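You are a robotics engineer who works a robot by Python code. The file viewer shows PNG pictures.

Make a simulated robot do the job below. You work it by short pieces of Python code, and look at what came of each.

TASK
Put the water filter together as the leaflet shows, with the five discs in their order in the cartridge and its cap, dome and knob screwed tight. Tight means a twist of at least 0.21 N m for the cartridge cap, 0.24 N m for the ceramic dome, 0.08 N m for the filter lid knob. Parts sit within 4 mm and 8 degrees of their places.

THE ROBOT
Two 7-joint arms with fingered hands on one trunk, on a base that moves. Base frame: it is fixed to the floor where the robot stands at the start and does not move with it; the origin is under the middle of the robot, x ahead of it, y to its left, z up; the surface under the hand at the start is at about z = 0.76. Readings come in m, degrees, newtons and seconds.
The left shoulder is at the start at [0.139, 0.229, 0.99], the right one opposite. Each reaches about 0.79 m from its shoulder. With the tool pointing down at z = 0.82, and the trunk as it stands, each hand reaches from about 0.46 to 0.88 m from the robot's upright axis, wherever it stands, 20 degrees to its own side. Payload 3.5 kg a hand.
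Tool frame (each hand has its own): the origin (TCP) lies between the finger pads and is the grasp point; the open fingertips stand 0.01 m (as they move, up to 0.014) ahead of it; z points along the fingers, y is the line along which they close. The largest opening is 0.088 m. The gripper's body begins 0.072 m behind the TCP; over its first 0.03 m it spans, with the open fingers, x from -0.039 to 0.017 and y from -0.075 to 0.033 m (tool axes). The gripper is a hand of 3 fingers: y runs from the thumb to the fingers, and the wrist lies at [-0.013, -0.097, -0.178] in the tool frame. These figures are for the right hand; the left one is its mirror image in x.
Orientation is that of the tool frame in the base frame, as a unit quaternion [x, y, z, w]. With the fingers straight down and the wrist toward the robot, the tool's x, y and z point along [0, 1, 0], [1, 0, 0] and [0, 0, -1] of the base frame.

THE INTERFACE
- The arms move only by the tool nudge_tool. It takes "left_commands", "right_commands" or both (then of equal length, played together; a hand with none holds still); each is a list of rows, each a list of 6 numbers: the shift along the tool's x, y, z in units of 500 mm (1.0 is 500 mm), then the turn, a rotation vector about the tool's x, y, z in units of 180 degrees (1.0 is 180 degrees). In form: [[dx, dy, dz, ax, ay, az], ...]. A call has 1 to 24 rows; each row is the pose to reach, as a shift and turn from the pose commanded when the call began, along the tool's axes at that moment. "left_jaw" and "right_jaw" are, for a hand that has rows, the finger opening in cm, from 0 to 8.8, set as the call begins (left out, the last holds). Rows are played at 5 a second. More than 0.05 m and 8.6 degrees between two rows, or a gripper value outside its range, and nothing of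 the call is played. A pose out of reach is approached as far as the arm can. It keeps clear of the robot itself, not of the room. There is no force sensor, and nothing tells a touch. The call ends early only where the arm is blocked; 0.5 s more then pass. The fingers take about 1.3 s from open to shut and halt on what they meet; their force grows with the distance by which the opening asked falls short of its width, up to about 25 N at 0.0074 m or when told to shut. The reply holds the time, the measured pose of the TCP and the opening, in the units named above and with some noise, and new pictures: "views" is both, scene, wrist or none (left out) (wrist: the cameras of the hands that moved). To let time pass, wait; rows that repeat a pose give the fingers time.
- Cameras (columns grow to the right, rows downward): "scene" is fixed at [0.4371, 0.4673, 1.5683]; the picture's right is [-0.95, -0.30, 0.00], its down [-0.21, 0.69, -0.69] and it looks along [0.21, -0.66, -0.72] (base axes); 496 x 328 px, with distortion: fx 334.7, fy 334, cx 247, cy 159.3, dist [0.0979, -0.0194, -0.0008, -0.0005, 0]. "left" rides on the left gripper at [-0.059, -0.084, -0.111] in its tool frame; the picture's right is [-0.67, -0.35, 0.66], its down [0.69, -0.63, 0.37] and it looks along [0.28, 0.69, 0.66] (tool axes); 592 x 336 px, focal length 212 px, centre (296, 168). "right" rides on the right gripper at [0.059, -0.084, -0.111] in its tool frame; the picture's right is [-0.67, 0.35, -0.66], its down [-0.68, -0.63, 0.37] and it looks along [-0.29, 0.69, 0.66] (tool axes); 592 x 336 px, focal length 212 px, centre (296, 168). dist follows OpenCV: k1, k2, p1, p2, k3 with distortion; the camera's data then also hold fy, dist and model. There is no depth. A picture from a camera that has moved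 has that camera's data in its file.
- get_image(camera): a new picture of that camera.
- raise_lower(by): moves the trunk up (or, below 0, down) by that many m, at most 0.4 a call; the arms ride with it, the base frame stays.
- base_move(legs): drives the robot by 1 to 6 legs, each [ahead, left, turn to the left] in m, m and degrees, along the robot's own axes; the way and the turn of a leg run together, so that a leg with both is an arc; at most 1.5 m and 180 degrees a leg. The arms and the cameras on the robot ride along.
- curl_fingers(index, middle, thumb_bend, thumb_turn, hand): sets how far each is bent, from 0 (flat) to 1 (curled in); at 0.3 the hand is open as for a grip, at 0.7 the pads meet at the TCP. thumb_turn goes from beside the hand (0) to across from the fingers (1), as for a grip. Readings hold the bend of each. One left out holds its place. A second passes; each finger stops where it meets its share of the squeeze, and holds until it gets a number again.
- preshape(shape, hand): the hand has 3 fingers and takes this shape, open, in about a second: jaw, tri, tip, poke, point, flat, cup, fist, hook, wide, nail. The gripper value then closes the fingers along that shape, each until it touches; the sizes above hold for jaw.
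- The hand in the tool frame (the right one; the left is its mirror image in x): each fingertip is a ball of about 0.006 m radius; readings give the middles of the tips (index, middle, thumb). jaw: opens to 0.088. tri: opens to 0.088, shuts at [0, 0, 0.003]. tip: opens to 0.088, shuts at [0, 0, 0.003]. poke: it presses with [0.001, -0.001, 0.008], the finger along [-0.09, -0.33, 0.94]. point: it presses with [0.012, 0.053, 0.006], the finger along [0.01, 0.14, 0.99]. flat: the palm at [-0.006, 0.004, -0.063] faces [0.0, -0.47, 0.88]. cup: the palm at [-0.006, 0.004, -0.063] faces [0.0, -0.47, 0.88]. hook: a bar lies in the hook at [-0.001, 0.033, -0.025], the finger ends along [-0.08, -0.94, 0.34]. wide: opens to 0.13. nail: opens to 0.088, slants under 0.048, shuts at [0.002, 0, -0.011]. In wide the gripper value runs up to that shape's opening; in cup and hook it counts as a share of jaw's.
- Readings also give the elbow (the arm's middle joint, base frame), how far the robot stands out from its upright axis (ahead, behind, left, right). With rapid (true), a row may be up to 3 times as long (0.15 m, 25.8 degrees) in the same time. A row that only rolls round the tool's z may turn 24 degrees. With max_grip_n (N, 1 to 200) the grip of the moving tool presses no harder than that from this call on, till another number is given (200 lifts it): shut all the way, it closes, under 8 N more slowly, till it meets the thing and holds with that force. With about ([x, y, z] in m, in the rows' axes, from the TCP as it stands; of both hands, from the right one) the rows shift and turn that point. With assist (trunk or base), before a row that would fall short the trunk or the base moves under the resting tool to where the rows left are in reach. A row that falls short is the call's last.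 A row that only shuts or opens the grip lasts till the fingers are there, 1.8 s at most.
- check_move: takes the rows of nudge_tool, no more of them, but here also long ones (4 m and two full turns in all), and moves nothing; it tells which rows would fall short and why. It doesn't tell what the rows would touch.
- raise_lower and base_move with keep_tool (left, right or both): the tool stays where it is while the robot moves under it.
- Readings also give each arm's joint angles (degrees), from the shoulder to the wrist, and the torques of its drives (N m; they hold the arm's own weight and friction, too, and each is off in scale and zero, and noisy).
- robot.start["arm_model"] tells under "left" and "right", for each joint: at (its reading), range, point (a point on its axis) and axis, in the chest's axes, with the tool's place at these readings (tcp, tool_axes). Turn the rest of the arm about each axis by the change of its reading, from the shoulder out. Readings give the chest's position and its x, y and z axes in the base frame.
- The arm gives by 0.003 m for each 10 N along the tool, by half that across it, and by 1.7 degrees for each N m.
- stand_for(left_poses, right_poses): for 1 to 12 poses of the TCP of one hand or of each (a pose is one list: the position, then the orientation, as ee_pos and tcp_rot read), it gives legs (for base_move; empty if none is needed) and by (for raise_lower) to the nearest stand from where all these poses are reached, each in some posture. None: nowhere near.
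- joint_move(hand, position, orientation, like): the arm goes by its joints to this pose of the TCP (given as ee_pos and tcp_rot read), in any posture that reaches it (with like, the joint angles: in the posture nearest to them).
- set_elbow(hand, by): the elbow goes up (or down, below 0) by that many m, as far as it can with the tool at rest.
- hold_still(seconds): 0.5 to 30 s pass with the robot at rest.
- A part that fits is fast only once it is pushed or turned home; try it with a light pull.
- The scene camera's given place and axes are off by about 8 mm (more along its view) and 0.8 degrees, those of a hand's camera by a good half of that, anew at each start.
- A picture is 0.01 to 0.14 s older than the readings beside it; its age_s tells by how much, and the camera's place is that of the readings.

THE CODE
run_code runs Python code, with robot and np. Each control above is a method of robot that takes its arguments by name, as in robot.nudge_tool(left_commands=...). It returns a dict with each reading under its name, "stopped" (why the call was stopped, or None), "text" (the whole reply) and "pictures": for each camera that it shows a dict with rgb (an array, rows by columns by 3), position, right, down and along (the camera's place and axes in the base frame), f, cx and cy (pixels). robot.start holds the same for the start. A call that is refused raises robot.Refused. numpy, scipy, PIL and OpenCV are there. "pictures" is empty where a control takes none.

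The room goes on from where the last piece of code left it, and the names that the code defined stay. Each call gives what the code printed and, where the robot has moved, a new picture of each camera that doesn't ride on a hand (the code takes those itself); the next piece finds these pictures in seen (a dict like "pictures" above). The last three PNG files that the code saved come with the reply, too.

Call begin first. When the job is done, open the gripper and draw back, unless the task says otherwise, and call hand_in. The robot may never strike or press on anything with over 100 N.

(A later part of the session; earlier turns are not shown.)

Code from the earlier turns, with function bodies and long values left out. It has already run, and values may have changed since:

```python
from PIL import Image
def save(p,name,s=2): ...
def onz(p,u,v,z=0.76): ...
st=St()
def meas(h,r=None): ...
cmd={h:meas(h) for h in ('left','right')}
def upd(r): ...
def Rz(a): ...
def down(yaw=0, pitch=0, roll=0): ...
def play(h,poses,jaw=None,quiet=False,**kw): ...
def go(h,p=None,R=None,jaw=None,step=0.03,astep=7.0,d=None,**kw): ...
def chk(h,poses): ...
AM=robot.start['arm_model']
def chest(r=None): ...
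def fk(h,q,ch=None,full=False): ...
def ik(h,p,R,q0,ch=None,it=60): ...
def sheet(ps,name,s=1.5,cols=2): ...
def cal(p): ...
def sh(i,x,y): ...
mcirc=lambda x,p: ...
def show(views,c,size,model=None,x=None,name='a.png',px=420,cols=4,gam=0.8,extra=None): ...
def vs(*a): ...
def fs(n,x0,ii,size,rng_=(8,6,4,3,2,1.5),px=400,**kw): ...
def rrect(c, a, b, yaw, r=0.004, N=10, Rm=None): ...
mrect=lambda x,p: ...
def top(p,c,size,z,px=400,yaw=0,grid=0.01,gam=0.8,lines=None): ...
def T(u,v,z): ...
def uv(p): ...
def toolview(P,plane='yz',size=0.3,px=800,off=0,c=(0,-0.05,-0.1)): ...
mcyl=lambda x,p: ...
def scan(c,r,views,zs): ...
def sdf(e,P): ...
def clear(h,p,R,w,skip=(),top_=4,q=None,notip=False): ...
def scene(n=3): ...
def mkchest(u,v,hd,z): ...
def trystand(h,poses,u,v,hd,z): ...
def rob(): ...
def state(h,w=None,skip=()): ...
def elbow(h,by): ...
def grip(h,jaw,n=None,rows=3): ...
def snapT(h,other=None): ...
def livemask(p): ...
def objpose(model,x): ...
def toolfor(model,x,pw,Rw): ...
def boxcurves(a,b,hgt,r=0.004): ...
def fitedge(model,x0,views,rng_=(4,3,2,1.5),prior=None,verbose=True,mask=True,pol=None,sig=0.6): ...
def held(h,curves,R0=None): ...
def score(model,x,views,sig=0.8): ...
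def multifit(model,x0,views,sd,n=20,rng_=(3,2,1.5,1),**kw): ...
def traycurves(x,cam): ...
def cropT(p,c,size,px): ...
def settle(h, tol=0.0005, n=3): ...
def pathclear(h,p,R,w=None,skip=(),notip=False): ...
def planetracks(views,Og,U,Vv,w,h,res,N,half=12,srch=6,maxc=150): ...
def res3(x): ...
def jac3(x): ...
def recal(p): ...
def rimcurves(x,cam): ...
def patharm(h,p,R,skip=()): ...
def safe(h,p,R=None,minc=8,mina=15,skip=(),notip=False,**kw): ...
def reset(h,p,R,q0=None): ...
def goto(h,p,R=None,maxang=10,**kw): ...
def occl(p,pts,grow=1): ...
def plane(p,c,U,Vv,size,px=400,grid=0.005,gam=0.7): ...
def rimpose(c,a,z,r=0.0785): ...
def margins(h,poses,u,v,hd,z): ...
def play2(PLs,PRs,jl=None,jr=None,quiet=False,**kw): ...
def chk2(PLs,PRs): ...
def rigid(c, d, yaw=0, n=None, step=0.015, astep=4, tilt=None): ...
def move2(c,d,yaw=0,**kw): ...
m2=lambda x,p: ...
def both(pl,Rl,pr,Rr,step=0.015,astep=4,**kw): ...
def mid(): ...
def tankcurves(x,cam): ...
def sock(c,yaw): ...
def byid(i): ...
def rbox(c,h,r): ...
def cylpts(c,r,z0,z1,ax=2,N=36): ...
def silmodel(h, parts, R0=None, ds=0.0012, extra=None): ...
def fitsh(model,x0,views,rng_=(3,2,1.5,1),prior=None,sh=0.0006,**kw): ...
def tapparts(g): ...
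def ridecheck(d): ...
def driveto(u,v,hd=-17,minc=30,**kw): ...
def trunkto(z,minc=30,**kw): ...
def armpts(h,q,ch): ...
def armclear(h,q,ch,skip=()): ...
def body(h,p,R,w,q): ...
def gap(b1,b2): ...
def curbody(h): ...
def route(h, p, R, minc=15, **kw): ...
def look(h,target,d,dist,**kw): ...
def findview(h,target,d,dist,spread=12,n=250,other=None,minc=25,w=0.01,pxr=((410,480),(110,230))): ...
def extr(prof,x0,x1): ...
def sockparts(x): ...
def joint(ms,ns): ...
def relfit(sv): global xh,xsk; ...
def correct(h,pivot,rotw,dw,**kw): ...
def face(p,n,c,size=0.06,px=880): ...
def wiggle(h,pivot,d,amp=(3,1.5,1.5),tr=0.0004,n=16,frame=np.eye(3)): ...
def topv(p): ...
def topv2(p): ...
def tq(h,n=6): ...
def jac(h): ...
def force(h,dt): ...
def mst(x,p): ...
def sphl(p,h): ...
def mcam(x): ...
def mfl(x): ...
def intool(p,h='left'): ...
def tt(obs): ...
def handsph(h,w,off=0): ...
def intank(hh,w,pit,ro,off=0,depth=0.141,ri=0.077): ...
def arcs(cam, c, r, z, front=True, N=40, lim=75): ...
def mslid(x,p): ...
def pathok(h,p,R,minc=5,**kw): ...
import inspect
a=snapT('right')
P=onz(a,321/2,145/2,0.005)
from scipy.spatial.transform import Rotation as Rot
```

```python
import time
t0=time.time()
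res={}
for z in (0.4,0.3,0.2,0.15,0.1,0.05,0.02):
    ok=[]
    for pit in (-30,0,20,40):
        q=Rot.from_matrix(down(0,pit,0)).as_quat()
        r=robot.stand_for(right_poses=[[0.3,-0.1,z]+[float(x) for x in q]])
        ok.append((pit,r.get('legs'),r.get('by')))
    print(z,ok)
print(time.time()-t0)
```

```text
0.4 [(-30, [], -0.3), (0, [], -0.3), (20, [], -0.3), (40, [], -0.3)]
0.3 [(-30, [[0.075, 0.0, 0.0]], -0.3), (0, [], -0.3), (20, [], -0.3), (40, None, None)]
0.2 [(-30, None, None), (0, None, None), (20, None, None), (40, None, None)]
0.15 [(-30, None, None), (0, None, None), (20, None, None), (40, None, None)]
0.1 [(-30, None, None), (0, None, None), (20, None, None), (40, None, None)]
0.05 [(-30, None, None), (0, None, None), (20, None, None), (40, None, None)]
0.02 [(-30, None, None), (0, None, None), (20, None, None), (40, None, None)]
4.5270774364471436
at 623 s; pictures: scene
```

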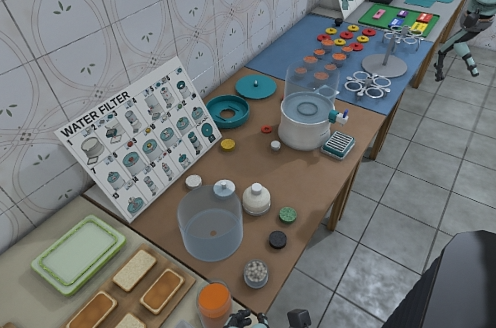

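```python
import linecache
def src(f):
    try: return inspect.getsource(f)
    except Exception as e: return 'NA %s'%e
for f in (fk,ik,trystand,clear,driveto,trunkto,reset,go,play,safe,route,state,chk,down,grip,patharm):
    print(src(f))
```

```text
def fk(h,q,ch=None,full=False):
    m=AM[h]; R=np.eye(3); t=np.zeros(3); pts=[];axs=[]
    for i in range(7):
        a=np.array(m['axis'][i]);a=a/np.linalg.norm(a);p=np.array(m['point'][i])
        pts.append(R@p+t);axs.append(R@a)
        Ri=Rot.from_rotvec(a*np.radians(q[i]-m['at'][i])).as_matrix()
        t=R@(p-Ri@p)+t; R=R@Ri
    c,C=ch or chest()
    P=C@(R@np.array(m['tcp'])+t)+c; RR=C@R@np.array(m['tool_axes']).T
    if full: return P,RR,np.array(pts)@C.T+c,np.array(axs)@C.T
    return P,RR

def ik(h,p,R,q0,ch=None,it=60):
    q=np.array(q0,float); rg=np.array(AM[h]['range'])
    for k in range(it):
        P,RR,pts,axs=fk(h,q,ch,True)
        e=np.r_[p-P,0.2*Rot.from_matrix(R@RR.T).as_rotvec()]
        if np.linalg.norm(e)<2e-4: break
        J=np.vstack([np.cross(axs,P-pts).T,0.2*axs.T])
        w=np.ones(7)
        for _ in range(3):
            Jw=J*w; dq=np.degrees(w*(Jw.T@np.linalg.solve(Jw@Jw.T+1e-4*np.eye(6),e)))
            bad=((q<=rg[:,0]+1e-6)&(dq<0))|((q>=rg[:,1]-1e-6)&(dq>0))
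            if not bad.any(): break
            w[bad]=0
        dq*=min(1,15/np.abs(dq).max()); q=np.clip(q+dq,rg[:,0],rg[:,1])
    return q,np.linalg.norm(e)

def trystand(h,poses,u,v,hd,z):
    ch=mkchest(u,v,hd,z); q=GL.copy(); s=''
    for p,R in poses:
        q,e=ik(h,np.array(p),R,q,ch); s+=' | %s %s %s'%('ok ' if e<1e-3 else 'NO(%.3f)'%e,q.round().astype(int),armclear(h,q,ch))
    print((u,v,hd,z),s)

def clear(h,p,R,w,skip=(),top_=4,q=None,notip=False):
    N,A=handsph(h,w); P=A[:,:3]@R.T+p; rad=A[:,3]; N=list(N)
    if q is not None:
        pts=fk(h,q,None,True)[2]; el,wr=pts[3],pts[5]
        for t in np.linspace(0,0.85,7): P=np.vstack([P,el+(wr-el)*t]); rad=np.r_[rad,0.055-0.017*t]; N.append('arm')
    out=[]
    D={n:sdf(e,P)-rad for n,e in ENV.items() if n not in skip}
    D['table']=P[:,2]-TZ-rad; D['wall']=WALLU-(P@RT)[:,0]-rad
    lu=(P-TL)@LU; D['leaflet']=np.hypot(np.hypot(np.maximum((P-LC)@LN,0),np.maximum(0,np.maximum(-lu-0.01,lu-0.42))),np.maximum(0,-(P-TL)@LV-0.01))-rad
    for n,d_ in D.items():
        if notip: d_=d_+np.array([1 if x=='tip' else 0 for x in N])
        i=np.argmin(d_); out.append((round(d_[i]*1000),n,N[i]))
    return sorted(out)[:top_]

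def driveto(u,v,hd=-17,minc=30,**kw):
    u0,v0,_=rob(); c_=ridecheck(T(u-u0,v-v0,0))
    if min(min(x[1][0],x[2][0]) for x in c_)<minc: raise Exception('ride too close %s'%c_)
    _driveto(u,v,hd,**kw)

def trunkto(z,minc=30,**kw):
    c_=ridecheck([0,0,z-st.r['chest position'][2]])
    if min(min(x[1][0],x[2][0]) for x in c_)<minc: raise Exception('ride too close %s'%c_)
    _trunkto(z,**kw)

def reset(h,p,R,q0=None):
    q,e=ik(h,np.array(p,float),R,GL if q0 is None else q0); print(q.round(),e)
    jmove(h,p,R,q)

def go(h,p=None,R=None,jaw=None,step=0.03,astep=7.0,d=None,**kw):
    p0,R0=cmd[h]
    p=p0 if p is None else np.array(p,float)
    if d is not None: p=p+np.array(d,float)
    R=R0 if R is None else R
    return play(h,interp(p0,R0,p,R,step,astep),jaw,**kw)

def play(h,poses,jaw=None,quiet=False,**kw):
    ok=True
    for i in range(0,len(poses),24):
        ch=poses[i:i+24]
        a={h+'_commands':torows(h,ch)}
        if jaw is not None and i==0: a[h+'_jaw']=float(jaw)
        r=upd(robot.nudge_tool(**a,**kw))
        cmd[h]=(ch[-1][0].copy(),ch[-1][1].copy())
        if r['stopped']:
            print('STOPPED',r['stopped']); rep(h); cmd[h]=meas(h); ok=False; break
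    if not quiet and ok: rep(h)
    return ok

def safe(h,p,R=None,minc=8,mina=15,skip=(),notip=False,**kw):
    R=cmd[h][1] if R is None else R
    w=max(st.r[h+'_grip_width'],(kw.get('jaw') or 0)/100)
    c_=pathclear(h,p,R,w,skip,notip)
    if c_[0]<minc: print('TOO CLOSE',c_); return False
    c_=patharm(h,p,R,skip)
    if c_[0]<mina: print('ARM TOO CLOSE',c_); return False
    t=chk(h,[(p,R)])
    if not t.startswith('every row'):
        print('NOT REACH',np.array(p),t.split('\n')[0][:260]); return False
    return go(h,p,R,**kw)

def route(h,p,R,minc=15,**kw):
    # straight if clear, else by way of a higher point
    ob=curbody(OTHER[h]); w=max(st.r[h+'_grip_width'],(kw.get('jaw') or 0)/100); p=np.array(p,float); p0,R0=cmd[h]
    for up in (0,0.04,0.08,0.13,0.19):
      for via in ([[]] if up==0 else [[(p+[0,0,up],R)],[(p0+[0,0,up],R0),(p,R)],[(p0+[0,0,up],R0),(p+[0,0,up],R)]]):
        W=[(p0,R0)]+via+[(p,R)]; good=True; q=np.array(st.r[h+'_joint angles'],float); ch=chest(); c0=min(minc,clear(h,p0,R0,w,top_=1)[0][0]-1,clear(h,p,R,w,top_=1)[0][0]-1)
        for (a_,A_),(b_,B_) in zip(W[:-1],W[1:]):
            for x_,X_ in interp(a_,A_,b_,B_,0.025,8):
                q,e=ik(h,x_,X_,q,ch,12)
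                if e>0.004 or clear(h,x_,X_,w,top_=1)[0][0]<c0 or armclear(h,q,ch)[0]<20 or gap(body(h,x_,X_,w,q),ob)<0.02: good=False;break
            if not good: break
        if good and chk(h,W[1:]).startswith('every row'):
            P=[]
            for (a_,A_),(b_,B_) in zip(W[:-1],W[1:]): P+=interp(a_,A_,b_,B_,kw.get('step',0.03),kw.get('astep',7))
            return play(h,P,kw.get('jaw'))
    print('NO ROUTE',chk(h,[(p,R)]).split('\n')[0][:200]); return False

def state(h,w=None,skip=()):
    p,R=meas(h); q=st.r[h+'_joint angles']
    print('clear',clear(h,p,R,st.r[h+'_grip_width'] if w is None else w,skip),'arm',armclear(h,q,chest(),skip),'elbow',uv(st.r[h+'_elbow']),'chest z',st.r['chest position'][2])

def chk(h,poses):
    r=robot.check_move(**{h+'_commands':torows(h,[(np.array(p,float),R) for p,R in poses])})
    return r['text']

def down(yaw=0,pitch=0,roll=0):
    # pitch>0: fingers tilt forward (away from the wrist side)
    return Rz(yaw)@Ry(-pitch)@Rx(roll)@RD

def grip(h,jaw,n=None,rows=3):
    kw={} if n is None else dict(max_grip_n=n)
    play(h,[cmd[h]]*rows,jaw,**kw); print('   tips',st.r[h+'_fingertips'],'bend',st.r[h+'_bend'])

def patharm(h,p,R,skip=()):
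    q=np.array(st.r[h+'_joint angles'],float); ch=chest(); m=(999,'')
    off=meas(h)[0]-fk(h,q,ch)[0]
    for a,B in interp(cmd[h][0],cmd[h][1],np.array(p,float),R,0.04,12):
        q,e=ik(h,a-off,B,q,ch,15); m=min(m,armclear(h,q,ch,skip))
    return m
at 623 s; pictures: none, as the robot has not moved
```

```python
ok=route('right',T(0.0,-0.40,1.1),down(-110,-20,0))
if not ok:
    print(chk('right',[(T(0.0,-0.40,1.1),down(-110,-20,0))]))
a=snapT('right'); save(a,'r.png',2)
state('right')
```

```text
right p [-0.122  -0.3785  1.1016] err mm [-5.1  4.   1.6] deg 0.6 w 0.0809 q [21.5, 146.9, -109.2, 111.5, 161.3, -19.5, 18.7] t 625.5
clear [(316, 'table', 'tip'), (527, 'tap', 'tip'), (535, 'lower', 'cam'), (549, 'tray', 'tip')] arm (587, 'lower') elbow [-0.0175 -0.1836  1.5254] chest z 1.3031
at 626 s; pictures: scene, r.png
```

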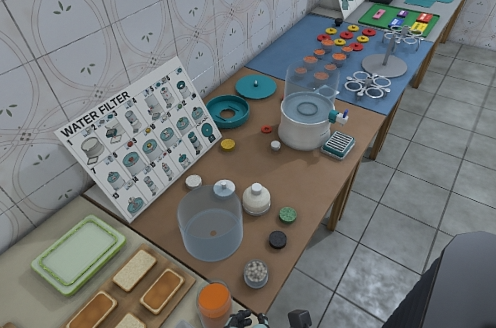

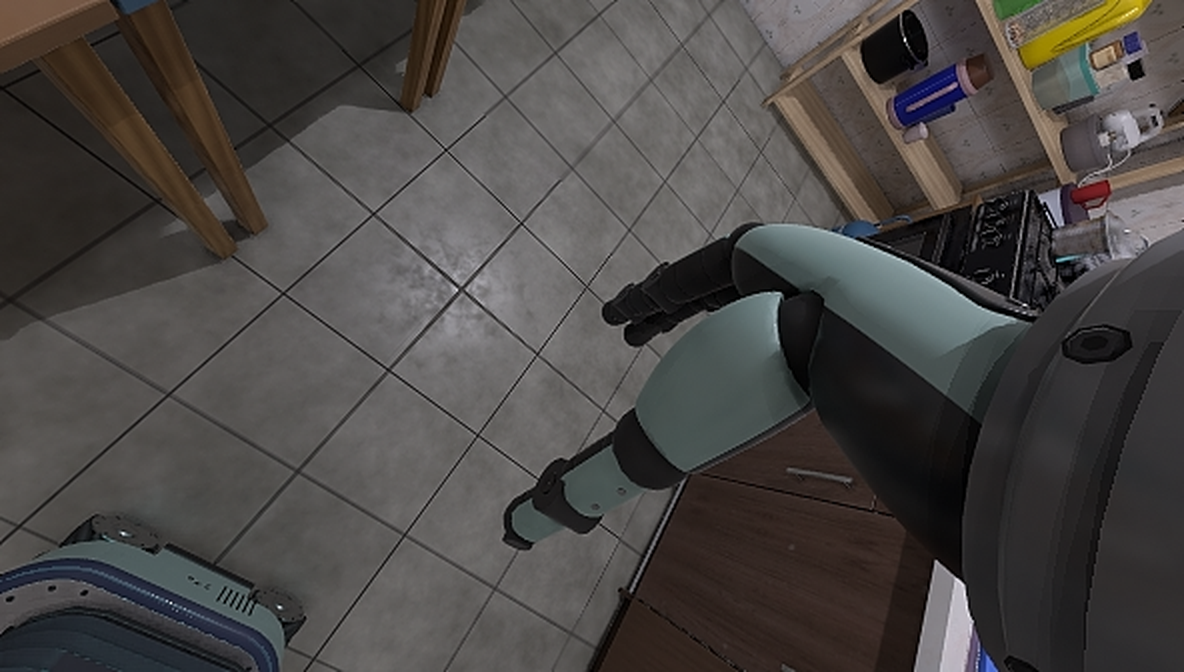

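```python
for px in [(680,480),(590,670),(625,595),(232,256),(262,232),(412,110),(110,530),(295,610),(310,650)]:
    Q=onz(a,px[0]/2,px[1]/2,0.0); print(px,np.round(uv(Q),3))
print(rob(), st.r['stands out'])
```

```text
(680, 480) [-0.995 -0.739  0.   ]
(590, 670) [-0.995 -0.095  0.   ]
(625, 595) [-0.993 -0.32   0.   ]
(232, 256) [ 0.452 -0.463  0.   ]
(262, 232) [ 0.452 -0.547  0.   ]
(412, 110) [ 0.455 -1.08   0.   ]
(110, 530) [0.217 0.087 0.   ]
(295, 610) [-0.17   0.077  0.   ]
(310, 650) [-0.253  0.131  0.   ]
(np.float64(0.02640170622597519), np.float64(0.2419930575623138), -16.9) [0.403, 0.249, 0.494, 0.713]
at 626 s; pictures: none, as the robot has not moved
```

```python
route('right',T(0.45,-0.08,1.12),down(0,0,0))
state('right')
safe('left',cmd['left'][0]+np.array([0.02,0.0,0.08]))
driveto(-0.32,0.24)
state('right');state('left')
```

```text
NO ROUTE right hand would fall short: row 1 (row 1: joint 2, 5 at its end (1 is at the shoulder); short by 0.549 m and 111.0 degrees; another posture of the arm reaches the last pose; with assist the robot loo
clear [(316, 'table', 'tip'), (527, 'tap', 'tip'), (535, 'lower', 'cam'), (549, 'tray', 'tip')] arm (587, 'lower') elbow [-0.0175 -0.1836  1.5254] chest z 1.3031
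left p [0.522  0.2729 1.037 ] err mm [ 1.5  2.1 -0.8] deg 0.1 w 0.0099 q [5.6, 43.2, -18.4, 133.5, 55.3, -82.3, 114.2] t 627.6
None [-0.2311, 0.3296, -17.2] [0.423, 0.263, 0.512, 0.714]
robot [ -0.317   0.248 -17.2  ]
clear [(316, 'table', 'tip'), (825, 'tap', 'cam'), (844, 'pole', 'finger'), (844, 'tray', 'cam')] arm (859, 'table') elbow [-0.3612 -0.1867  1.5294] chest z 1.3029
clear [(257, 'table', 'tip'), (374, 'boxes', 'finger'), (383, 'orange', 'finger'), (513, 'upper', 'finger')] arm (508, 'boxes') elbow [-0.2479  0.6838  1.0794] chest z 1.3029
at 631 s; pictures: scene
```

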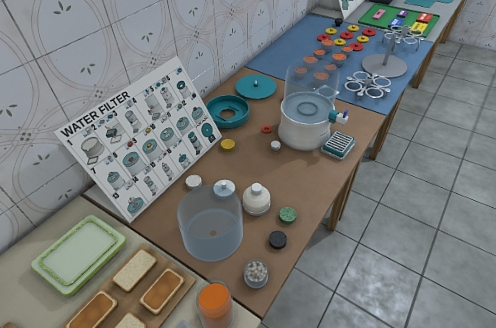

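```python
reset('right',T(0.08,-0.08,1.0),down(0,0,0))
state('right')
r=upd(robot.raise_lower(by=-0.4)); print(r['text'])
for h in cmd: cmd[h]=meas(h)
```

```text
[ 18.  82. -37. 121.  64. -51.  50.] 7.935592554991917e-05
right p [ 0.0524 -0.1     1.0003] err mm [-0.7 -0.1  0.3] deg 0.1 w 0.0809 q [18.0, 83.0, -38.2, 122.3, 63.2, -50.4, 51.4] t 634.1
clear [(229, 'table', 'tip'), (397, 'tap', 'finger'), (404, 'tray', 'tip'), (437, 'lower', 'finger')] arm (564, 'tap') elbow [-0.2274 -0.2874  1.2635] chest z 1.3023
time_s: 639.3
left_ee_pos: [0.1771, 0.378, 0.4989]
left_tcp_rot: [0.51, 0.768, -0.385, 0.047]
left_grip_width: 0.0099
left_shape: jaw
left_bend: [0.66, 0.66, 0.66, 1.0]
left_fingertips: [[-0.0051, 0.011, 0.0033], [0.0091, 0.0115, 0.0024], [-0.0006, -0.0121, 0.0032]]
left_joint angles: [5.3, 45.1, -14.7, 142.0, 53.9, -84.3, 117.5]
left_joint torques: [0.81, 5.99, 1.5, 6.02, -0.01, 0.32, -0.09]
left_elbow: [-0.0076, 0.7278, 0.6556]
right_ee_pos: [0.0402, -0.0953, 0.5137]
right_tcp_rot: [0.702, 0.7, -0.06, -0.116]
right_grip_width: 0.0809
right_shape: jaw
right_bend: [0.33, 0.33, 0.33, 0.97]
right_fingertips: [[0.0049, 0.0458, 0.0027], [-0.0098, 0.0463, 0.0031], [-0.0007, -0.0475, 0.0019]]
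right_joint angles: [0.5, 104.6, -17.5, 137.4, 43.6, -37.3, 74.4]
right_joint torques: [3.09, 7.24, 3.19, 1.41, -0.01, -0.01, -0.02]
right_elbow: [-0.1768, -0.2448, 0.9101]
right hand out of reach, approached as far as the arm can: row 1
trunk travel left (down, up): [0.0, 0.455]
robot x, y, heading: [-0.2309, 0.3296, -17.2]
stands out: [0.452, 0.263, 0.521, 0.608]
chest position: [-0.1082, 0.2901, 0.8852]
chest axes: [[0.8205, -0.2517, -0.5133], [0.2935, 0.956, 0.0004], [0.4906, -0.151, 0.8582]]
the left hand was carried 0.018 m aside
the right hand was carried 0.014 m aside
at 639 s; pictures: scene
```

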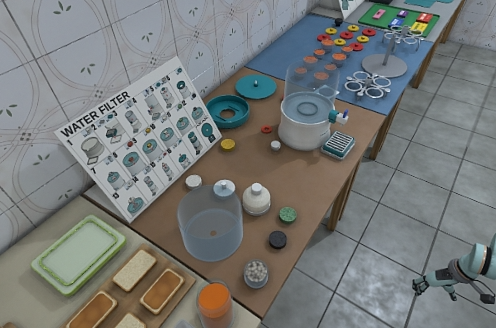

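```python
from scipy.optimize import minimize
def rframe():
    x,y,hd=st.r['robot x, y, heading']; return np.array([x,y,0.]),Rz(hd)
o_,B_=rframe(); c_,C_=chest(); CHLOW=(B_.T@(c_-o_),B_.T@C_); print(CHLOW)
for h in ('right','left'):
    rg=np.array(AM[h]['range'])
    best=None
    for k in range(6):
        q0=rg[:,0]+np.random.rand(7)*(rg[:,1]-rg[:,0])
        r=minimize(lambda q:fk(h,q,CHLOW)[0][2]*100,q0,bounds=rg,method='L-BFGS-B')
        P,R,pts,ax=fk(h,r.x,CHLOW,True); print(h,r.x.round(),P.round(3),pts[[1,3,5]].round(3).tolist())
a=snapT('right'); b=snapT('left'); sheet([a,b],'a.png',2,1)
```

```text
(array([ 0.1289, -0.0015,  0.8852]), array([[ 0.8582, -0.0023,  0.5133],
       [ 0.0022,  1.    ,  0.0008],
       [-0.5133,  0.0004,  0.8582]]))
right [  32.   -3.   90.   11.   87.   -9. -162.] [ 0.171 -0.239  0.072] [[0.171, -0.239, 0.864], [0.171, -0.239, 0.562], [0.171, -0.239, 0.274]]
right [ 32.   8. -91.  11. -55. -12. 127.] [ 0.171 -0.239  0.072] [[0.171, -0.239, 0.864], [0.171, -0.239, 0.562], [0.171, -0.239, 0.274]]
right [  32.    8.  -90.   11.   50.  -14. -172.] [ 0.171 -0.239  0.072] [[0.171, -0.239, 0.864], [0.171, -0.239, 0.562], [0.171, -0.239, 0.274]]
right [ 27.   2.   1.  11. 164.  17. -35.] [ 0.171 -0.239  0.072] [[0.169, -0.24, 0.864], [0.171, -0.239, 0.562], [0.171, -0.239, 0.274]]
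right [  32.    8.  -90.   11. -139.   -5.  134.] [ 0.171 -0.239  0.072] [[0.171, -0.239, 0.864], [0.171, -0.239, 0.562], [0.171, -0.239, 0.274]]
right [  32.    8.  -90.   11.   50.  -14. -172.] [ 0.171 -0.239  0.072] [[0.171, -0.239, 0.864], [0.171, -0.239, 0.562], [0.171, -0.239, 0.274]]
left [ 32.  -3.  89.  11. 147.  16. -45.] [0.17  0.24  0.071] [[0.17, 0.24, 0.864], [0.17, 0.24, 0.561], [0.17, 0.24, 0.274]]
left [ 32.  -3.  89.  11.  45.   5. -51.] [0.17  0.24  0.071] [[0.17, 0.24, 0.864], [0.17, 0.24, 0.561], [0.17, 0.24, 0.274]]
left [  32.   -3.   89.   11. -164.   17.  -15.] [0.17  0.24  0.071] [[0.17, 0.24, 0.864], [0.17, 0.24, 0.561], [0.17, 0.24, 0.274]]
left [170. 147. 132.  80. -53.   5.   5.] [0.097 0.499 0.299] [[0.182, 0.229, 0.897], [0.097, 0.499, 0.789], [0.097, 0.499, 0.501]]
left [  32.    8.  -90.   11. -108.   10.   12.] [0.17  0.24  0.071] [[0.17, 0.24, 0.864], [0.17, 0.24, 0.561], [0.17, 0.24, 0.274]]
left [  32.   -3.   89.   11. -113.   -6.  123.] [0.17  0.24  0.071] [[0.17, 0.24, 0.864], [0.17, 0.24, 0.561], [0.17, 0.24, 0.274]]
at 640 s; pictures: scene, a.png
```

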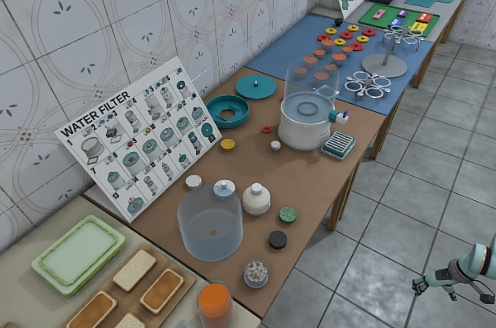

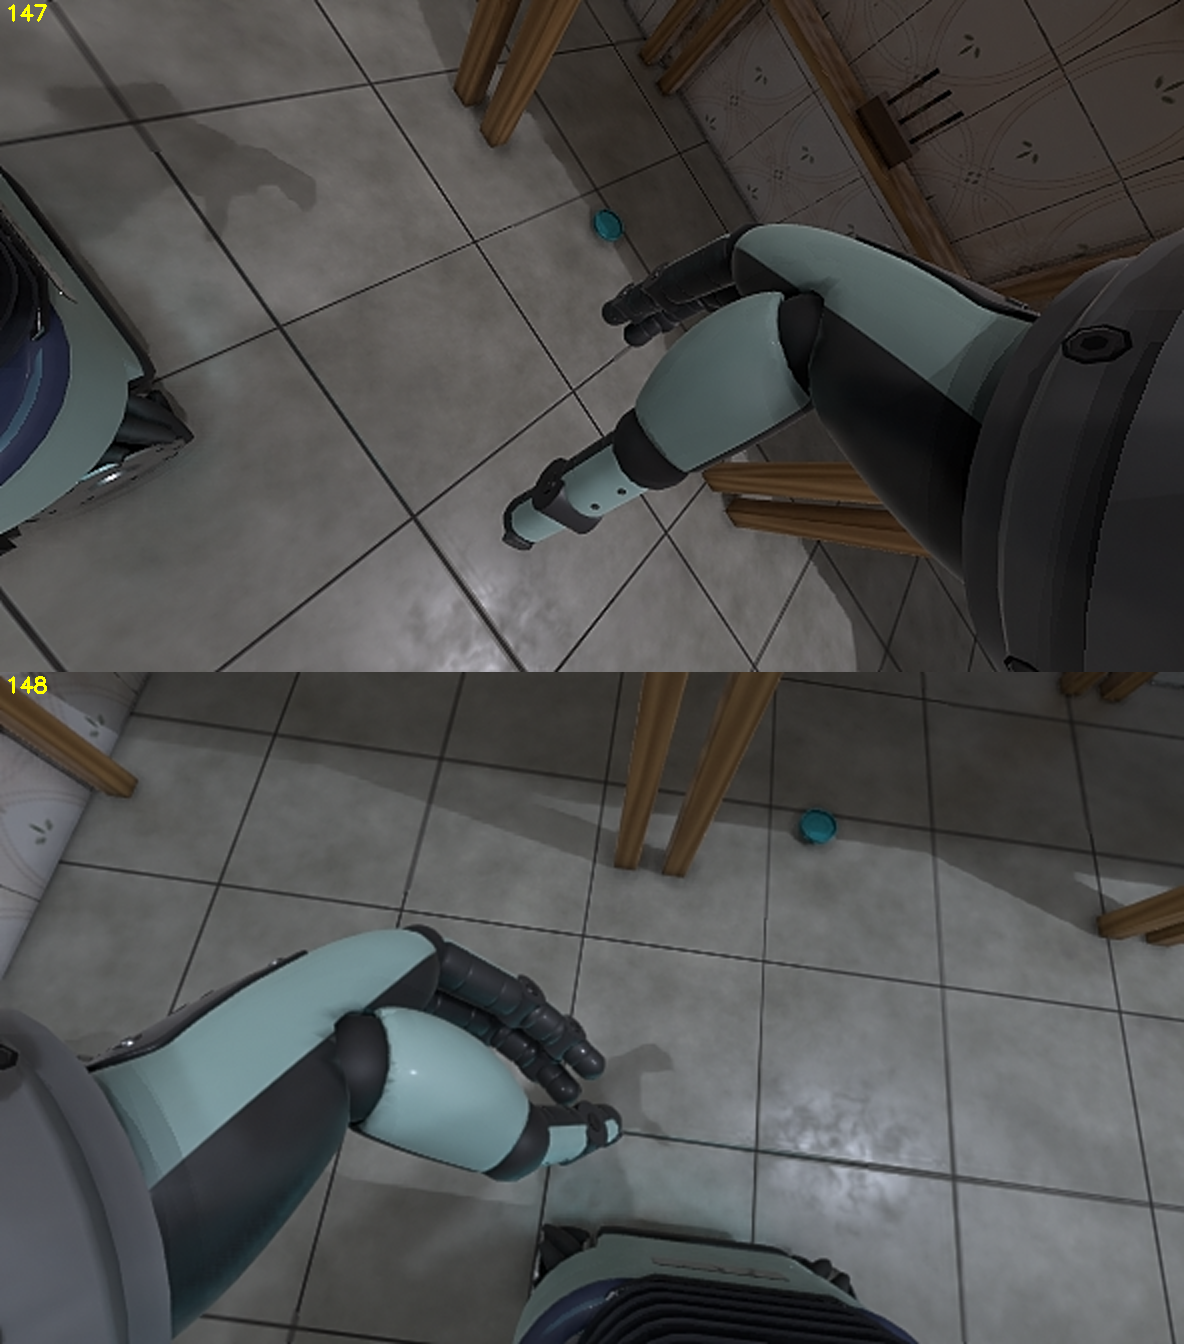

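```python
def RW(p,R=None):
    o,B=rframe(); P=o+B@np.array(p,float)
    return P if R is None else (P,B@R)
def WR(p,R=None):
    o,B=rframe(); P=B.T@(np.array(p,float)-o)
    return P if R is None else (P,B.T@R)
def iks(h,p,R,ch,n=40,seed=0):
    rs=np.random.RandomState(seed); rg=np.array(AM[h]['range']); out=[]
    for k in range(n):
        q,e=ik(h,np.array(p,float),R,rg[:,0]+rs.rand(7)*(rg[:,1]-rg[:,0]),ch,80)
        if e<1e-3: out.append((round(min((q-rg[:,0]).min(),(rg[:,1]-q).min())),q.round().astype(int).tolist(),fk(h,q,ch,True)[2][3].round(3).tolist()))
    return sorted(out,reverse=True)
print('right tank'); 
for x in iks('right',[0.33,-0.05,0.15],down(90,-5,0),CHLOW)[:12]: print(x)
print('left collar')
for x in iks('left',[0.33,0.18,0.126],down(-90,-38,0),CHLOW)[:12]: print(x)
Pa=onz(a,608/2,225/2,0.017); Pb=onz(b,818/2,(826-672)/2,0.017); print(uv(Pa),uv(Pb))
```

```text
right tank
(39, [59, 16, -108, 45, -9, 4, 46], [0.312, -0.252, 0.594])
(39, [57, 16, -103, 45, -41, 5, 73], [0.305, -0.256, 0.592])
(38, [59, 16, -109, 45, 0, 4, 39], [0.313, -0.251, 0.595])
(38, [59, 16, -109, 45, 0, 4, 38], [0.313, -0.251, 0.595])
(30, [56, 16, -101, 45, 134, -6, -98], [0.303, -0.257, 0.591])
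(29, [33, 6, -32, 44, 65, -38, -83], [0.202, -0.236, 0.563])
(24, [64, 13, -123, 44, 68, 9, -18], [0.329, -0.235, 0.603])
(24, [64, 13, -123, 44, 66, 8, -16], [0.328, -0.236, 0.602])
(23, [31, 0, -18, 44, 58, -44, -88], [0.19, -0.217, 0.563])
(22, [65, 13, -125, 44, 71, 9, -19], [0.33, -0.233, 0.604])
(17, [66, 11, -130, 44, 79, 12, -23], [0.335, -0.226, 0.607])
(15, [30, -8, 3, 44, 46, -50, -97], [0.181, -0.186, 0.567])
left collar
(38, [55, 16, -102, 40, 52, -34, -4], [0.296, 0.257, 0.587])
(38, [53, 16, -95, 40, 50, -36, -7], [0.288, 0.26, 0.584])
(35, [40, 12, -54, 40, 30, -45, -29], [0.233, 0.257, 0.568])
(31, [36, 8, -39, 40, 22, -47, -37], [0.216, 0.245, 0.564])
(29, [35, 6, -32, 40, 18, -47, -41], [0.209, 0.239, 0.563])
(18, [64, 12, -129, 40, 63, -24, 9], [0.323, 0.232, 0.6])
(16, [54, 16, -97, 40, -148, 35, 155], [0.29, 0.259, 0.585])
(16, [32, -7, 7, 39, -5, -46, -64], [0.19, 0.19, 0.566])
(13, [65, 10, -134, 40, 65, -23, 12], [0.326, 0.226, 0.602])
(13, [32, -10, 18, 39, 146, 44, 87], [0.191, 0.177, 0.568])
(13, [32, -10, 18, 39, -11, -44, -70], [0.191, 0.177, 0.568])
(10, [34, -13, 28, 39, -17, -42, -76], [0.194, 0.165, 0.571])
[0.5857 0.0541 0.017 ] [0.5837 0.0544 0.017 ]
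at 640 s; pictures: none, as the robot has not moved
```

```python
for h,p,R in [('right',[0.33,-0.15,0.25],down(90,-5,0)),('right',[0.33,-0.05,0.15],down(90,-5,0)),('right',[0.33,0.0,0.145],down(90,-5,0)),('right',[0.36,-0.05,0.145],down(90,-5,0)),('right',[0.3,-0.3,0.10],down(0,-25,0)),
              ('left',[0.33,0.18,0.126],down(-90,-38,0)),('left',[0.36,0.2,0.126],down(-90,-38,0)),('left',[0.40,0.24,0.126],down(0,-38,0))]:
    print(h,p,chk(h,[RW(p,R)])[:330])
```

```text
right [0.33, -0.15, 0.25] every row is in reach
right fingertips at the last pose, as now bent (base frame): [[0.047, 0.133, 0.243], [0.06, 0.129, 0.243], [0.025, 0.043, 0.253]]
right [0.33, -0.05, 0.15] every row is in reach
right fingertips at the last pose, as now bent (base frame): [[0.076, 0.229, 0.143], [0.089, 0.225, 0.143], [0.054, 0.139, 0.153]]
right [0.33, 0.0, 0.145] every row is in reach
right fingertips at the last pose, as now bent (base frame): [[0.091, 0.276, 0.138], [0.104, 0.272, 0.138], [0.068, 0.186, 0.148]]
right [0.36, -0.05, 0.145] every row is in reach
right fingertips at the last pose, as now bent (base frame): [[0.105, 0.22, 0.138], [0.118, 0.216, 0.138], [0.082, 0.13, 0.148]]
right [0.3, -0.3, 0.1] every row is in reach
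right fingertips at the last pose, as now bent (base frame): [[0.006, -0.054, 0.079], [0.002, -0.067, 0.079], [-0.076, -0.034, 0.119]]
left [0.33, 0.18, 0.126] every row is in reach
left fingertips at the last pose, as now bent (base frame): [[0.129, 0.399, 0.118], [0.142, 0.395, 0.118], [0.139, 0.415, 0.132]]
left [0.36, 0.2, 0.126] every row is in reach
left fingertips at the last pose, as now bent (base frame): [[0.164, 0.41, 0.118], [0.177, 0.405, 0.118], [0.174, 0.425, 0.132]]
left [0.4, 0.24, 0.126] left hand would fall short: row 1 (row 1: the arm is stretched; short by 0.005 m and 1.0 degrees; no clear posture reaches the last pose from here; it does with the base 0.2 m ahead and 0.0 to the left; with assist the robot looks for a place from which the rows are in reach)
left fingertips at the last pose, as now bent (base f
at 640 s; pictures: scene
```

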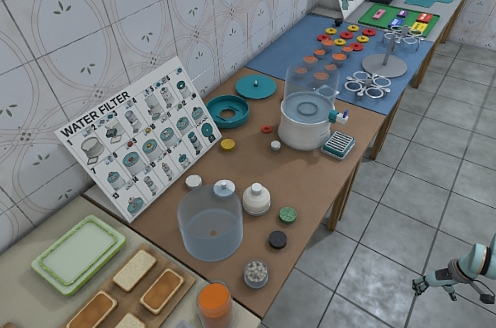

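```python
go('right',*RW([0.36,-0.2,0.3],down(60,-5,0)))
r=upd(robot.preshape(shape='wide',hand='right')); print(r['right_grip_width'],r['right_fingertips'],r['right_bend'])
go('right',*RW([0.35,-0.06,0.15],down(90,-5,0)))
grip('right',11.7)
print(chk('left',[RW([0.42,0.25,0.3],down(-60,-20,0))]))
go('left',*RW([0.42,0.25,0.3],down(-60,-20,0)))
a=snapT('right'); b=snapT('left'); sheet([a,b],'a.png',2,1)
```

```text
right p [0.0528 0.0311 0.2999] err mm [-1.1 -1.  -0.1] deg 0.4 w 0.0809 q [29.9, 57.5, -59.0, 103.7, 31.5, -27.2, 12.6] t 643.2
0.1284 [[0.0041, 0.0696, -0.011], [-0.0089, 0.0676, -0.0089], [-0.0002, -0.0706, -0.0122]] [0.14, 0.17, 0.0, 1.0]
right p [0.0838 0.1692 0.1508] err mm [-1.9  0.4  0.8] deg 0.4 w 0.1298 q [65.3, 15.4, -121.4, 45.8, 55.5, 8.0, -6.5] t 646.7
right p [0.0835 0.1688 0.1509] err mm [-2.2  0.   0.9] deg 0.4 w 0.1193 q [65.2, 15.5, -121.2, 46.0, 55.5, 7.9, -6.6] t 648.1
   tips [[0.0053, 0.0638, -0.0072], [-0.0101, 0.0657, -0.0063], [-0.0002, -0.0653, -0.0079]] bend [0.19, 0.2, 0.0, 1.0]
every row is in reach
left fingertips at the last pose, as now bent (base frame): [[0.24, 0.434, 0.294], [0.254, 0.437, 0.294], [0.24, 0.456, 0.302]]
left p [0.2429 0.4448 0.3005] err mm [-1.3  0.6  0.5] deg 0.3 w 0.0099 q [35.5, 54.2, -49.1, 96.9, 57.4, -52.4, 0.4] t 652.3
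at 653 s; pictures: scene, a.png
```

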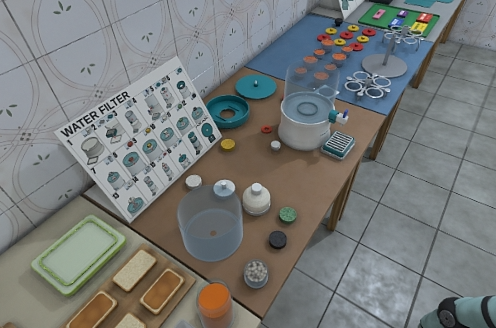

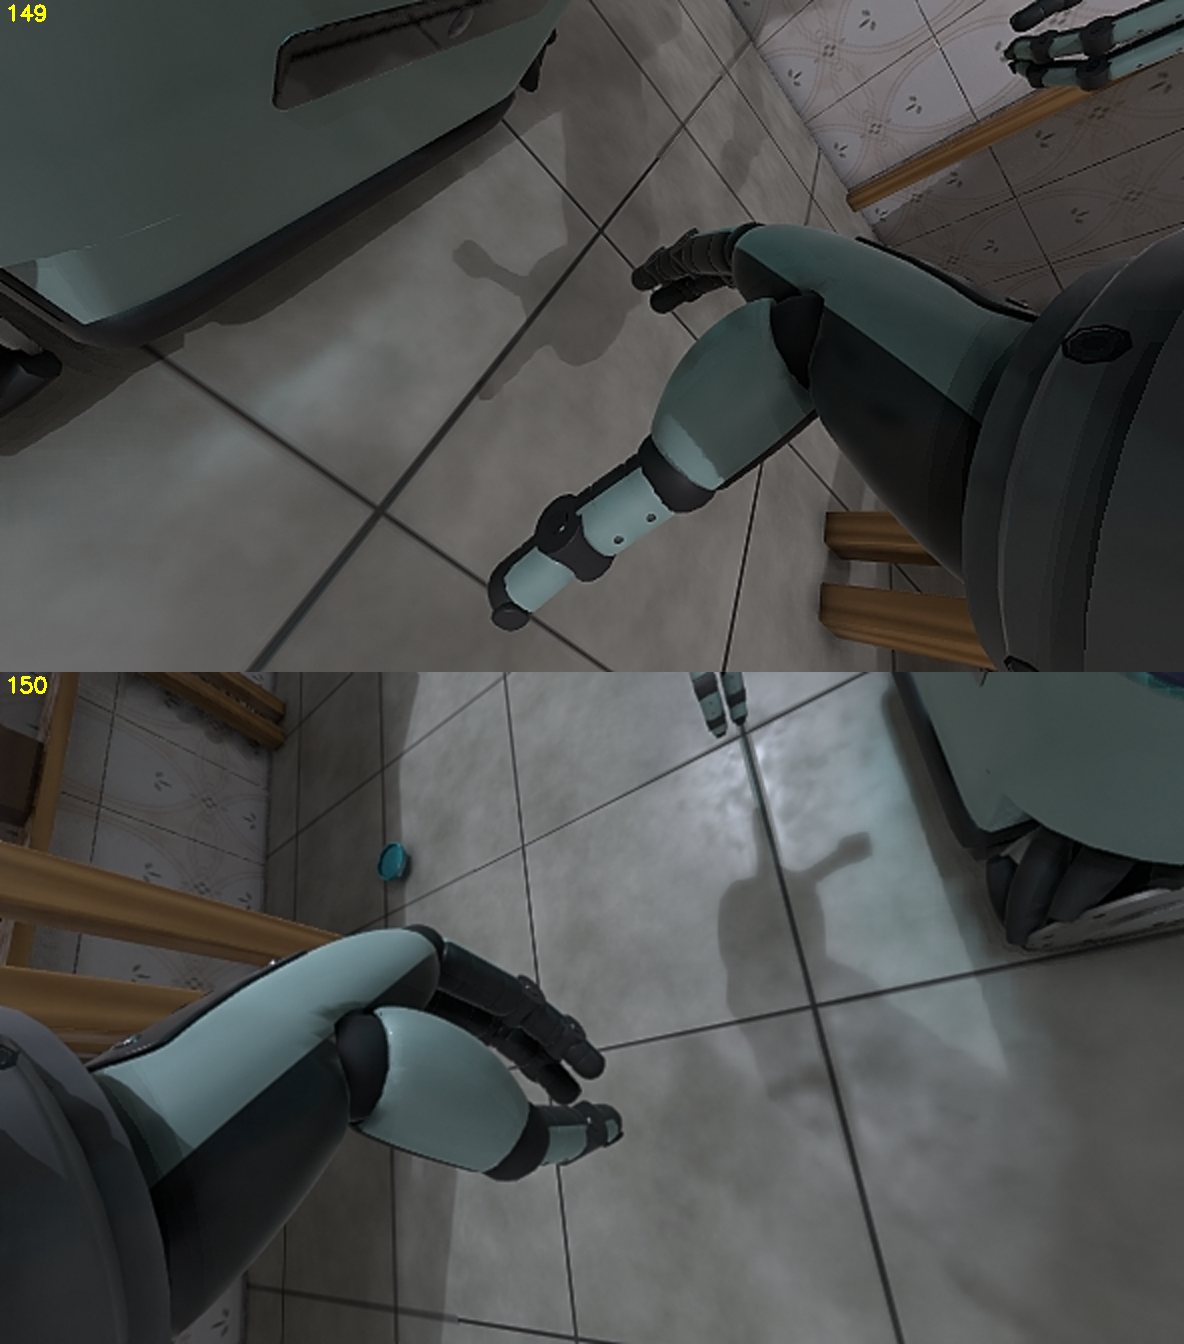

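```python
go('right',*RW([0.42,-0.12,0.32],down(0,0,0)))
pl=RW([0.40,0.12,0.30],down(-110,25,0)); print(chk('left',[pl])[:200])
go('left',*pl)
b=snapT('left'); save(b,'l.png',2)
pr,Rr=meas('right')
```

```text
right p [0.1334 0.0912 0.3205] err mm [-1.4  0.4  0.5] deg 0.4 w 0.1186 q [8.0, 5.6, -22.8, 103.5, -11.0, -56.2, 50.2] t 657.1
every row is in reach
left fingertips at the last pose, as now bent (base frame): [[0.174, 0.32, 0.303], [0.185, 0.312, 0.303], [0.191, 0.334, 0.293]]
left p [0.1847 0.3266 0.3017] err mm [-2.   0.6  1.7] deg 0.1 w 0.0099 q [43.3, 37.1, -47.2, 65.3, 134.8, -74.1, -98.3] t 660.1
at 661 s; pictures: scene, l.png
```

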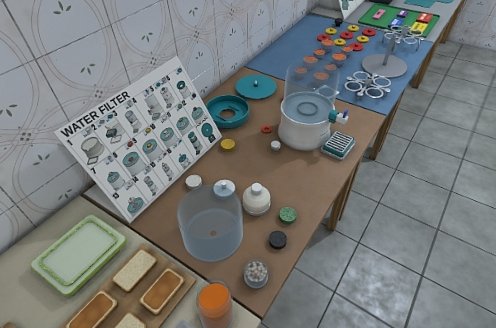

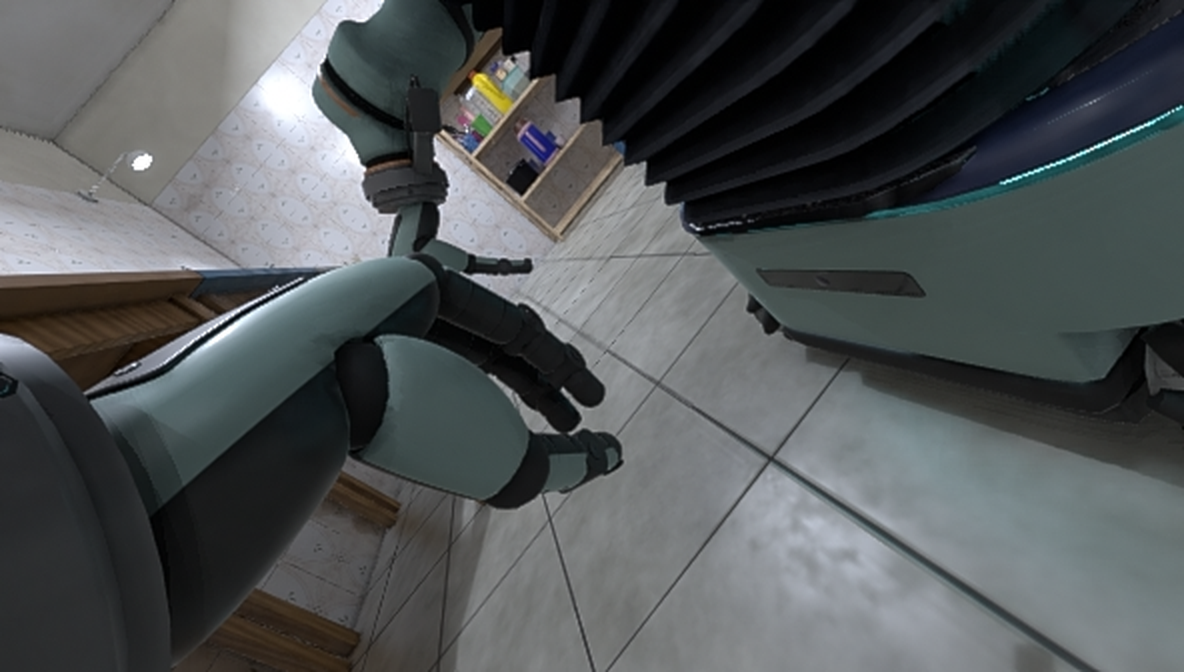

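```python
pl=RW([0.50,0.04,0.42],down(-110,25,0)); print(chk('left',[pl])[:200])
go('left',*pl)
b=snapT('left'); save(b,'l.png',2)
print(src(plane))
```

```text
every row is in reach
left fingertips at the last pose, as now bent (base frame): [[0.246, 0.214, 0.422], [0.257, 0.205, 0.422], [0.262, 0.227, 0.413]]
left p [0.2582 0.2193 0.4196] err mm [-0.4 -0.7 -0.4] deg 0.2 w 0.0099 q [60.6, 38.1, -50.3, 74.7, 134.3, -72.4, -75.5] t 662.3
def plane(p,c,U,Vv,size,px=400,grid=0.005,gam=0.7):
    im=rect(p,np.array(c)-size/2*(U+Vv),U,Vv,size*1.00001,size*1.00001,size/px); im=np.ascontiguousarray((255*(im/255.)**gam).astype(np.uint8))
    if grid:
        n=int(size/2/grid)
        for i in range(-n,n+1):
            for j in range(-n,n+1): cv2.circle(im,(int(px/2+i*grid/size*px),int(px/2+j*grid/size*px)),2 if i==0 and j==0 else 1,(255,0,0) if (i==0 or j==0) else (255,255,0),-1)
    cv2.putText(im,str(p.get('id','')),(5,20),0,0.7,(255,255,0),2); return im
at 663 s; pictures: scene, l.png
```

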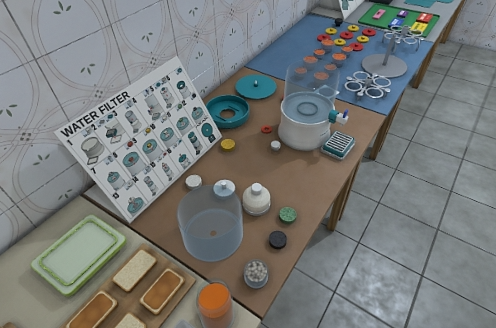

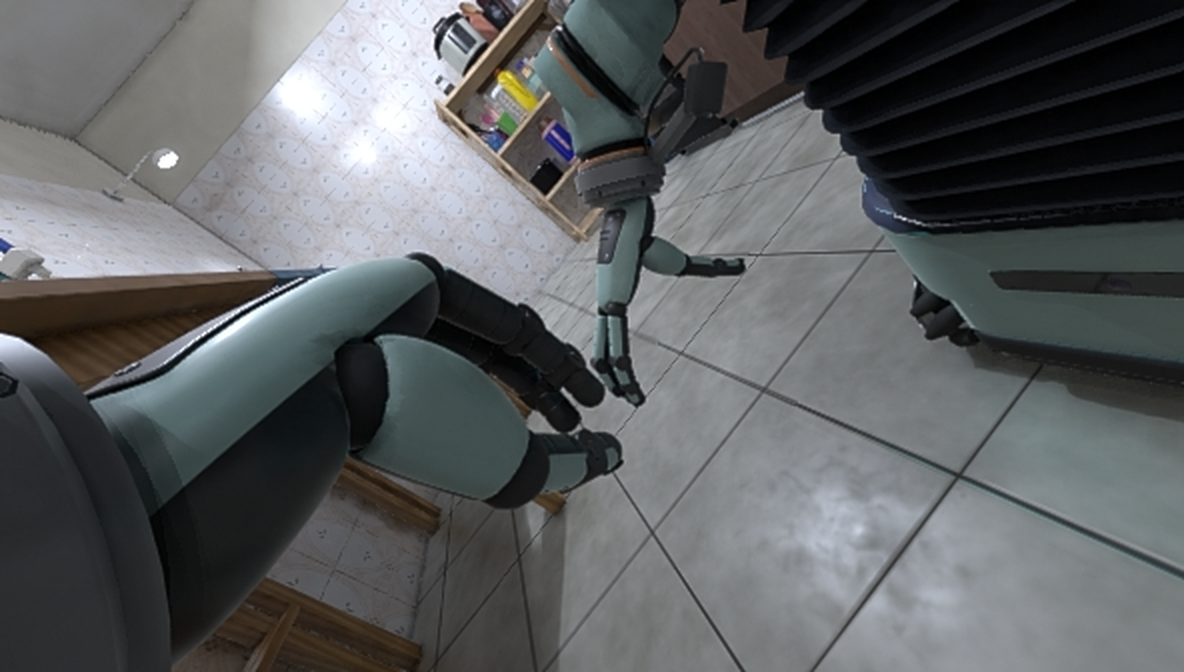

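```python
pr,Rr=meas('right')
im=plane(b,pr+Rr@np.array([0,0,-0.04]),Rr[:,1],Rr[:,2],0.2,px=900,grid=0.01)
Image.fromarray(im).save('a.png')
```

```text
at 663 s; pictures: a.png
```

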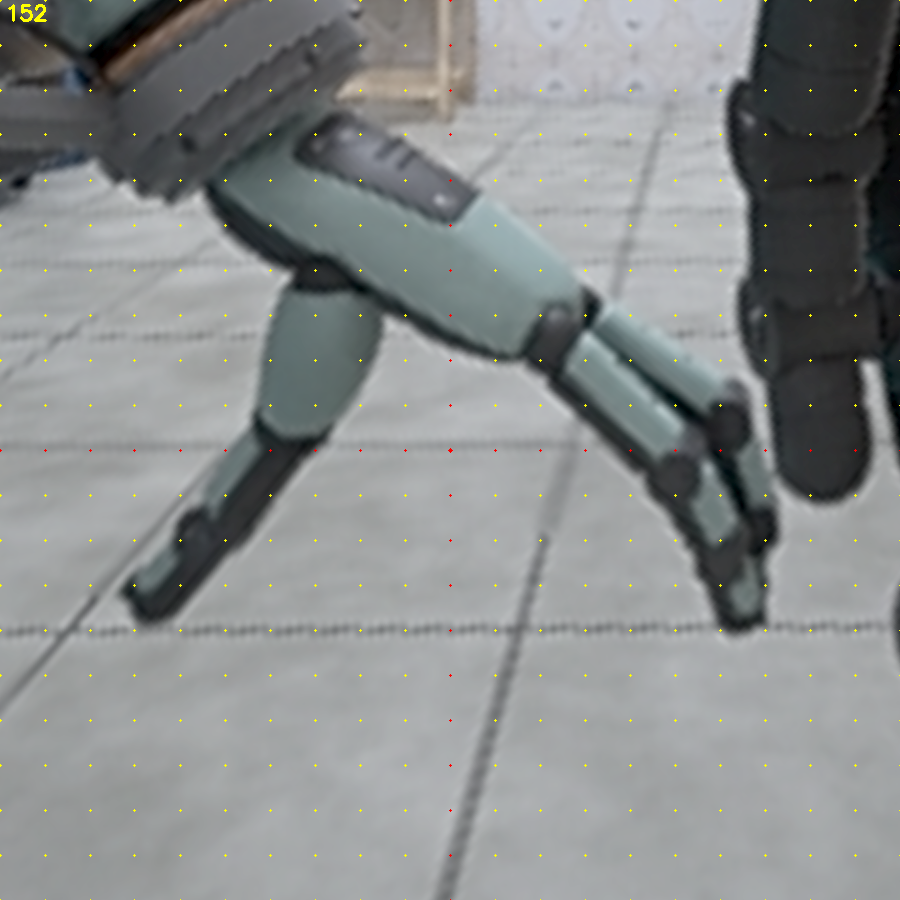

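```python
r=upd(robot.preshape(shape='jaw',hand='right'))
print('right lay')
for x in iks('right',[0.32,-0.40,0.178],down(90,-76,0),CHLOW)[:8]: print(x)
print(chk('right',[RW([0.35,-0.25,0.3],down(70,-30,0)),RW([0.32,-0.40,0.25],down(90,-70,0)),RW([0.32,-0.40,0.178],down(90,-76,0))])[:300])
print('left pull')
for x in iks('left',[0.49,0.24,0.165],down(0,0,0),CHLOW)[:8]: print(x)
print('left sweep push')
for x in iks('left',[0.34,0.20,0.15],down(-90,10,0),CHLOW)[:8]: print(x)
print('left sweep pull')
for x in iks('left',[0.34,0.27,0.145],down(90,-20,0),CHLOW)[:8]: print(x)
print(st.r['stands out'])
```

```text
right lay
(38, [53, 25, -106, 40, 53, -65, 11], [0.291, -0.308, 0.593])
(38, [48, 26, -92, 40, 44, -68, 7], [0.274, -0.315, 0.589])
(38, [46, 26, -84, 40, 38, -70, 4], [0.264, -0.317, 0.586])
(34, [30, 12, -17, 39, 130, 67, 120], [0.194, -0.278, 0.565])
(34, [30, 12, -18, 39, 130, 67, 120], [0.194, -0.279, 0.565])
(33, [29, 10, -12, 39, -18, -65, -26], [0.191, -0.272, 0.564])
(32, [30, 13, -21, 39, 132, 67, 121], [0.196, -0.282, 0.566])
(29, [31, 14, -25, 39, 135, 68, 122], [0.199, -0.286, 0.567])
every row is in reach
right fingertips at the last pose, as now bent (base frame): [[-0.046, -0.137, 0.13], [-0.033, -0.142, 0.129], [-0.049, -0.16, 0.228]]
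left pull
(38, [51, 30, -82, 45, -26, -31, 134], [0.294, 0.33, 0.601])
(37, [34, 14, -17, 44, -27, -13, 61], [0.218, 0.286, 0.568])
(36, [34, 13, -14, 44, -24, -12, 55], [0.216, 0.282, 0.567])
(35, [34, 12, -12, 44, -22, -12, 50], [0.215, 0.279, 0.567])
(33, [53, 30, -88, 45, -24, -33, 139], [0.304, 0.328, 0.605])
(32, [54, 30, -89, 45, -23, -33, 140], [0.304, 0.328, 0.605])
(27, [33, 4, 9, 44, 10, -10, -4], [0.209, 0.247, 0.564])
(26, [37, 20, -34, 44, 138, 17, -101], [0.232, 0.307, 0.575])
left sweep push
(11, [51, 19, -128, 13, -124, -62, -148], [0.269, 0.286, 0.581])
(11, [50, 9, 115, 13, 134, 75, -3], [0.268, 0.28, 0.579])
(11, [48, 20, -92, 13, -15, 60, 5], [0.267, 0.287, 0.58])
(11, [47, 20, -80, 13, -28, 60, 6], [0.266, 0.288, 0.58])
(11, [46, 8, 70, 13, 38, -75, -136], [0.264, 0.28, 0.578])
(11, [45, 9, 62, 13, 46, -75, -135], [0.263, 0.281, 0.578])
(11, [44, 9, 54, 13, 52, -74, -134], [0.263, 0.281, 0.578])
(10, [51, 19, -119, 12, 13, 61, 1], [0.268, 0.286, 0.58])
left sweep pull
(35, [22, 13, -16, 57, 6, -62, 137], [0.149, 0.289, 0.566])
(29, [21, 6, -3, 57, -2, -59, 127], [0.141, 0.259, 0.563])
(23, [21, 0, 9, 57, -9, -56, 119], [0.139, 0.233, 0.563])
(21, [21, -2, 12, 57, 139, 55, -94], [0.14, 0.226, 0.563])
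(20, [21, 4, 1, 57, 144, 58, -87], [0.14, 0.252, 0.563])
(18, [21, 6, -4, 57, 146, 59, -84], [0.141, 0.261, 0.563])
(16, [65, 28, -128, 58, 52, -42, -156], [0.343, 0.313, 0.623])
(16, [65, 28, -128, 58, 52, -42, -156], [0.342, 0.314, 0.623])
[0.621, 0.262, 0.434, 0.316]
at 664 s; pictures: scene
```

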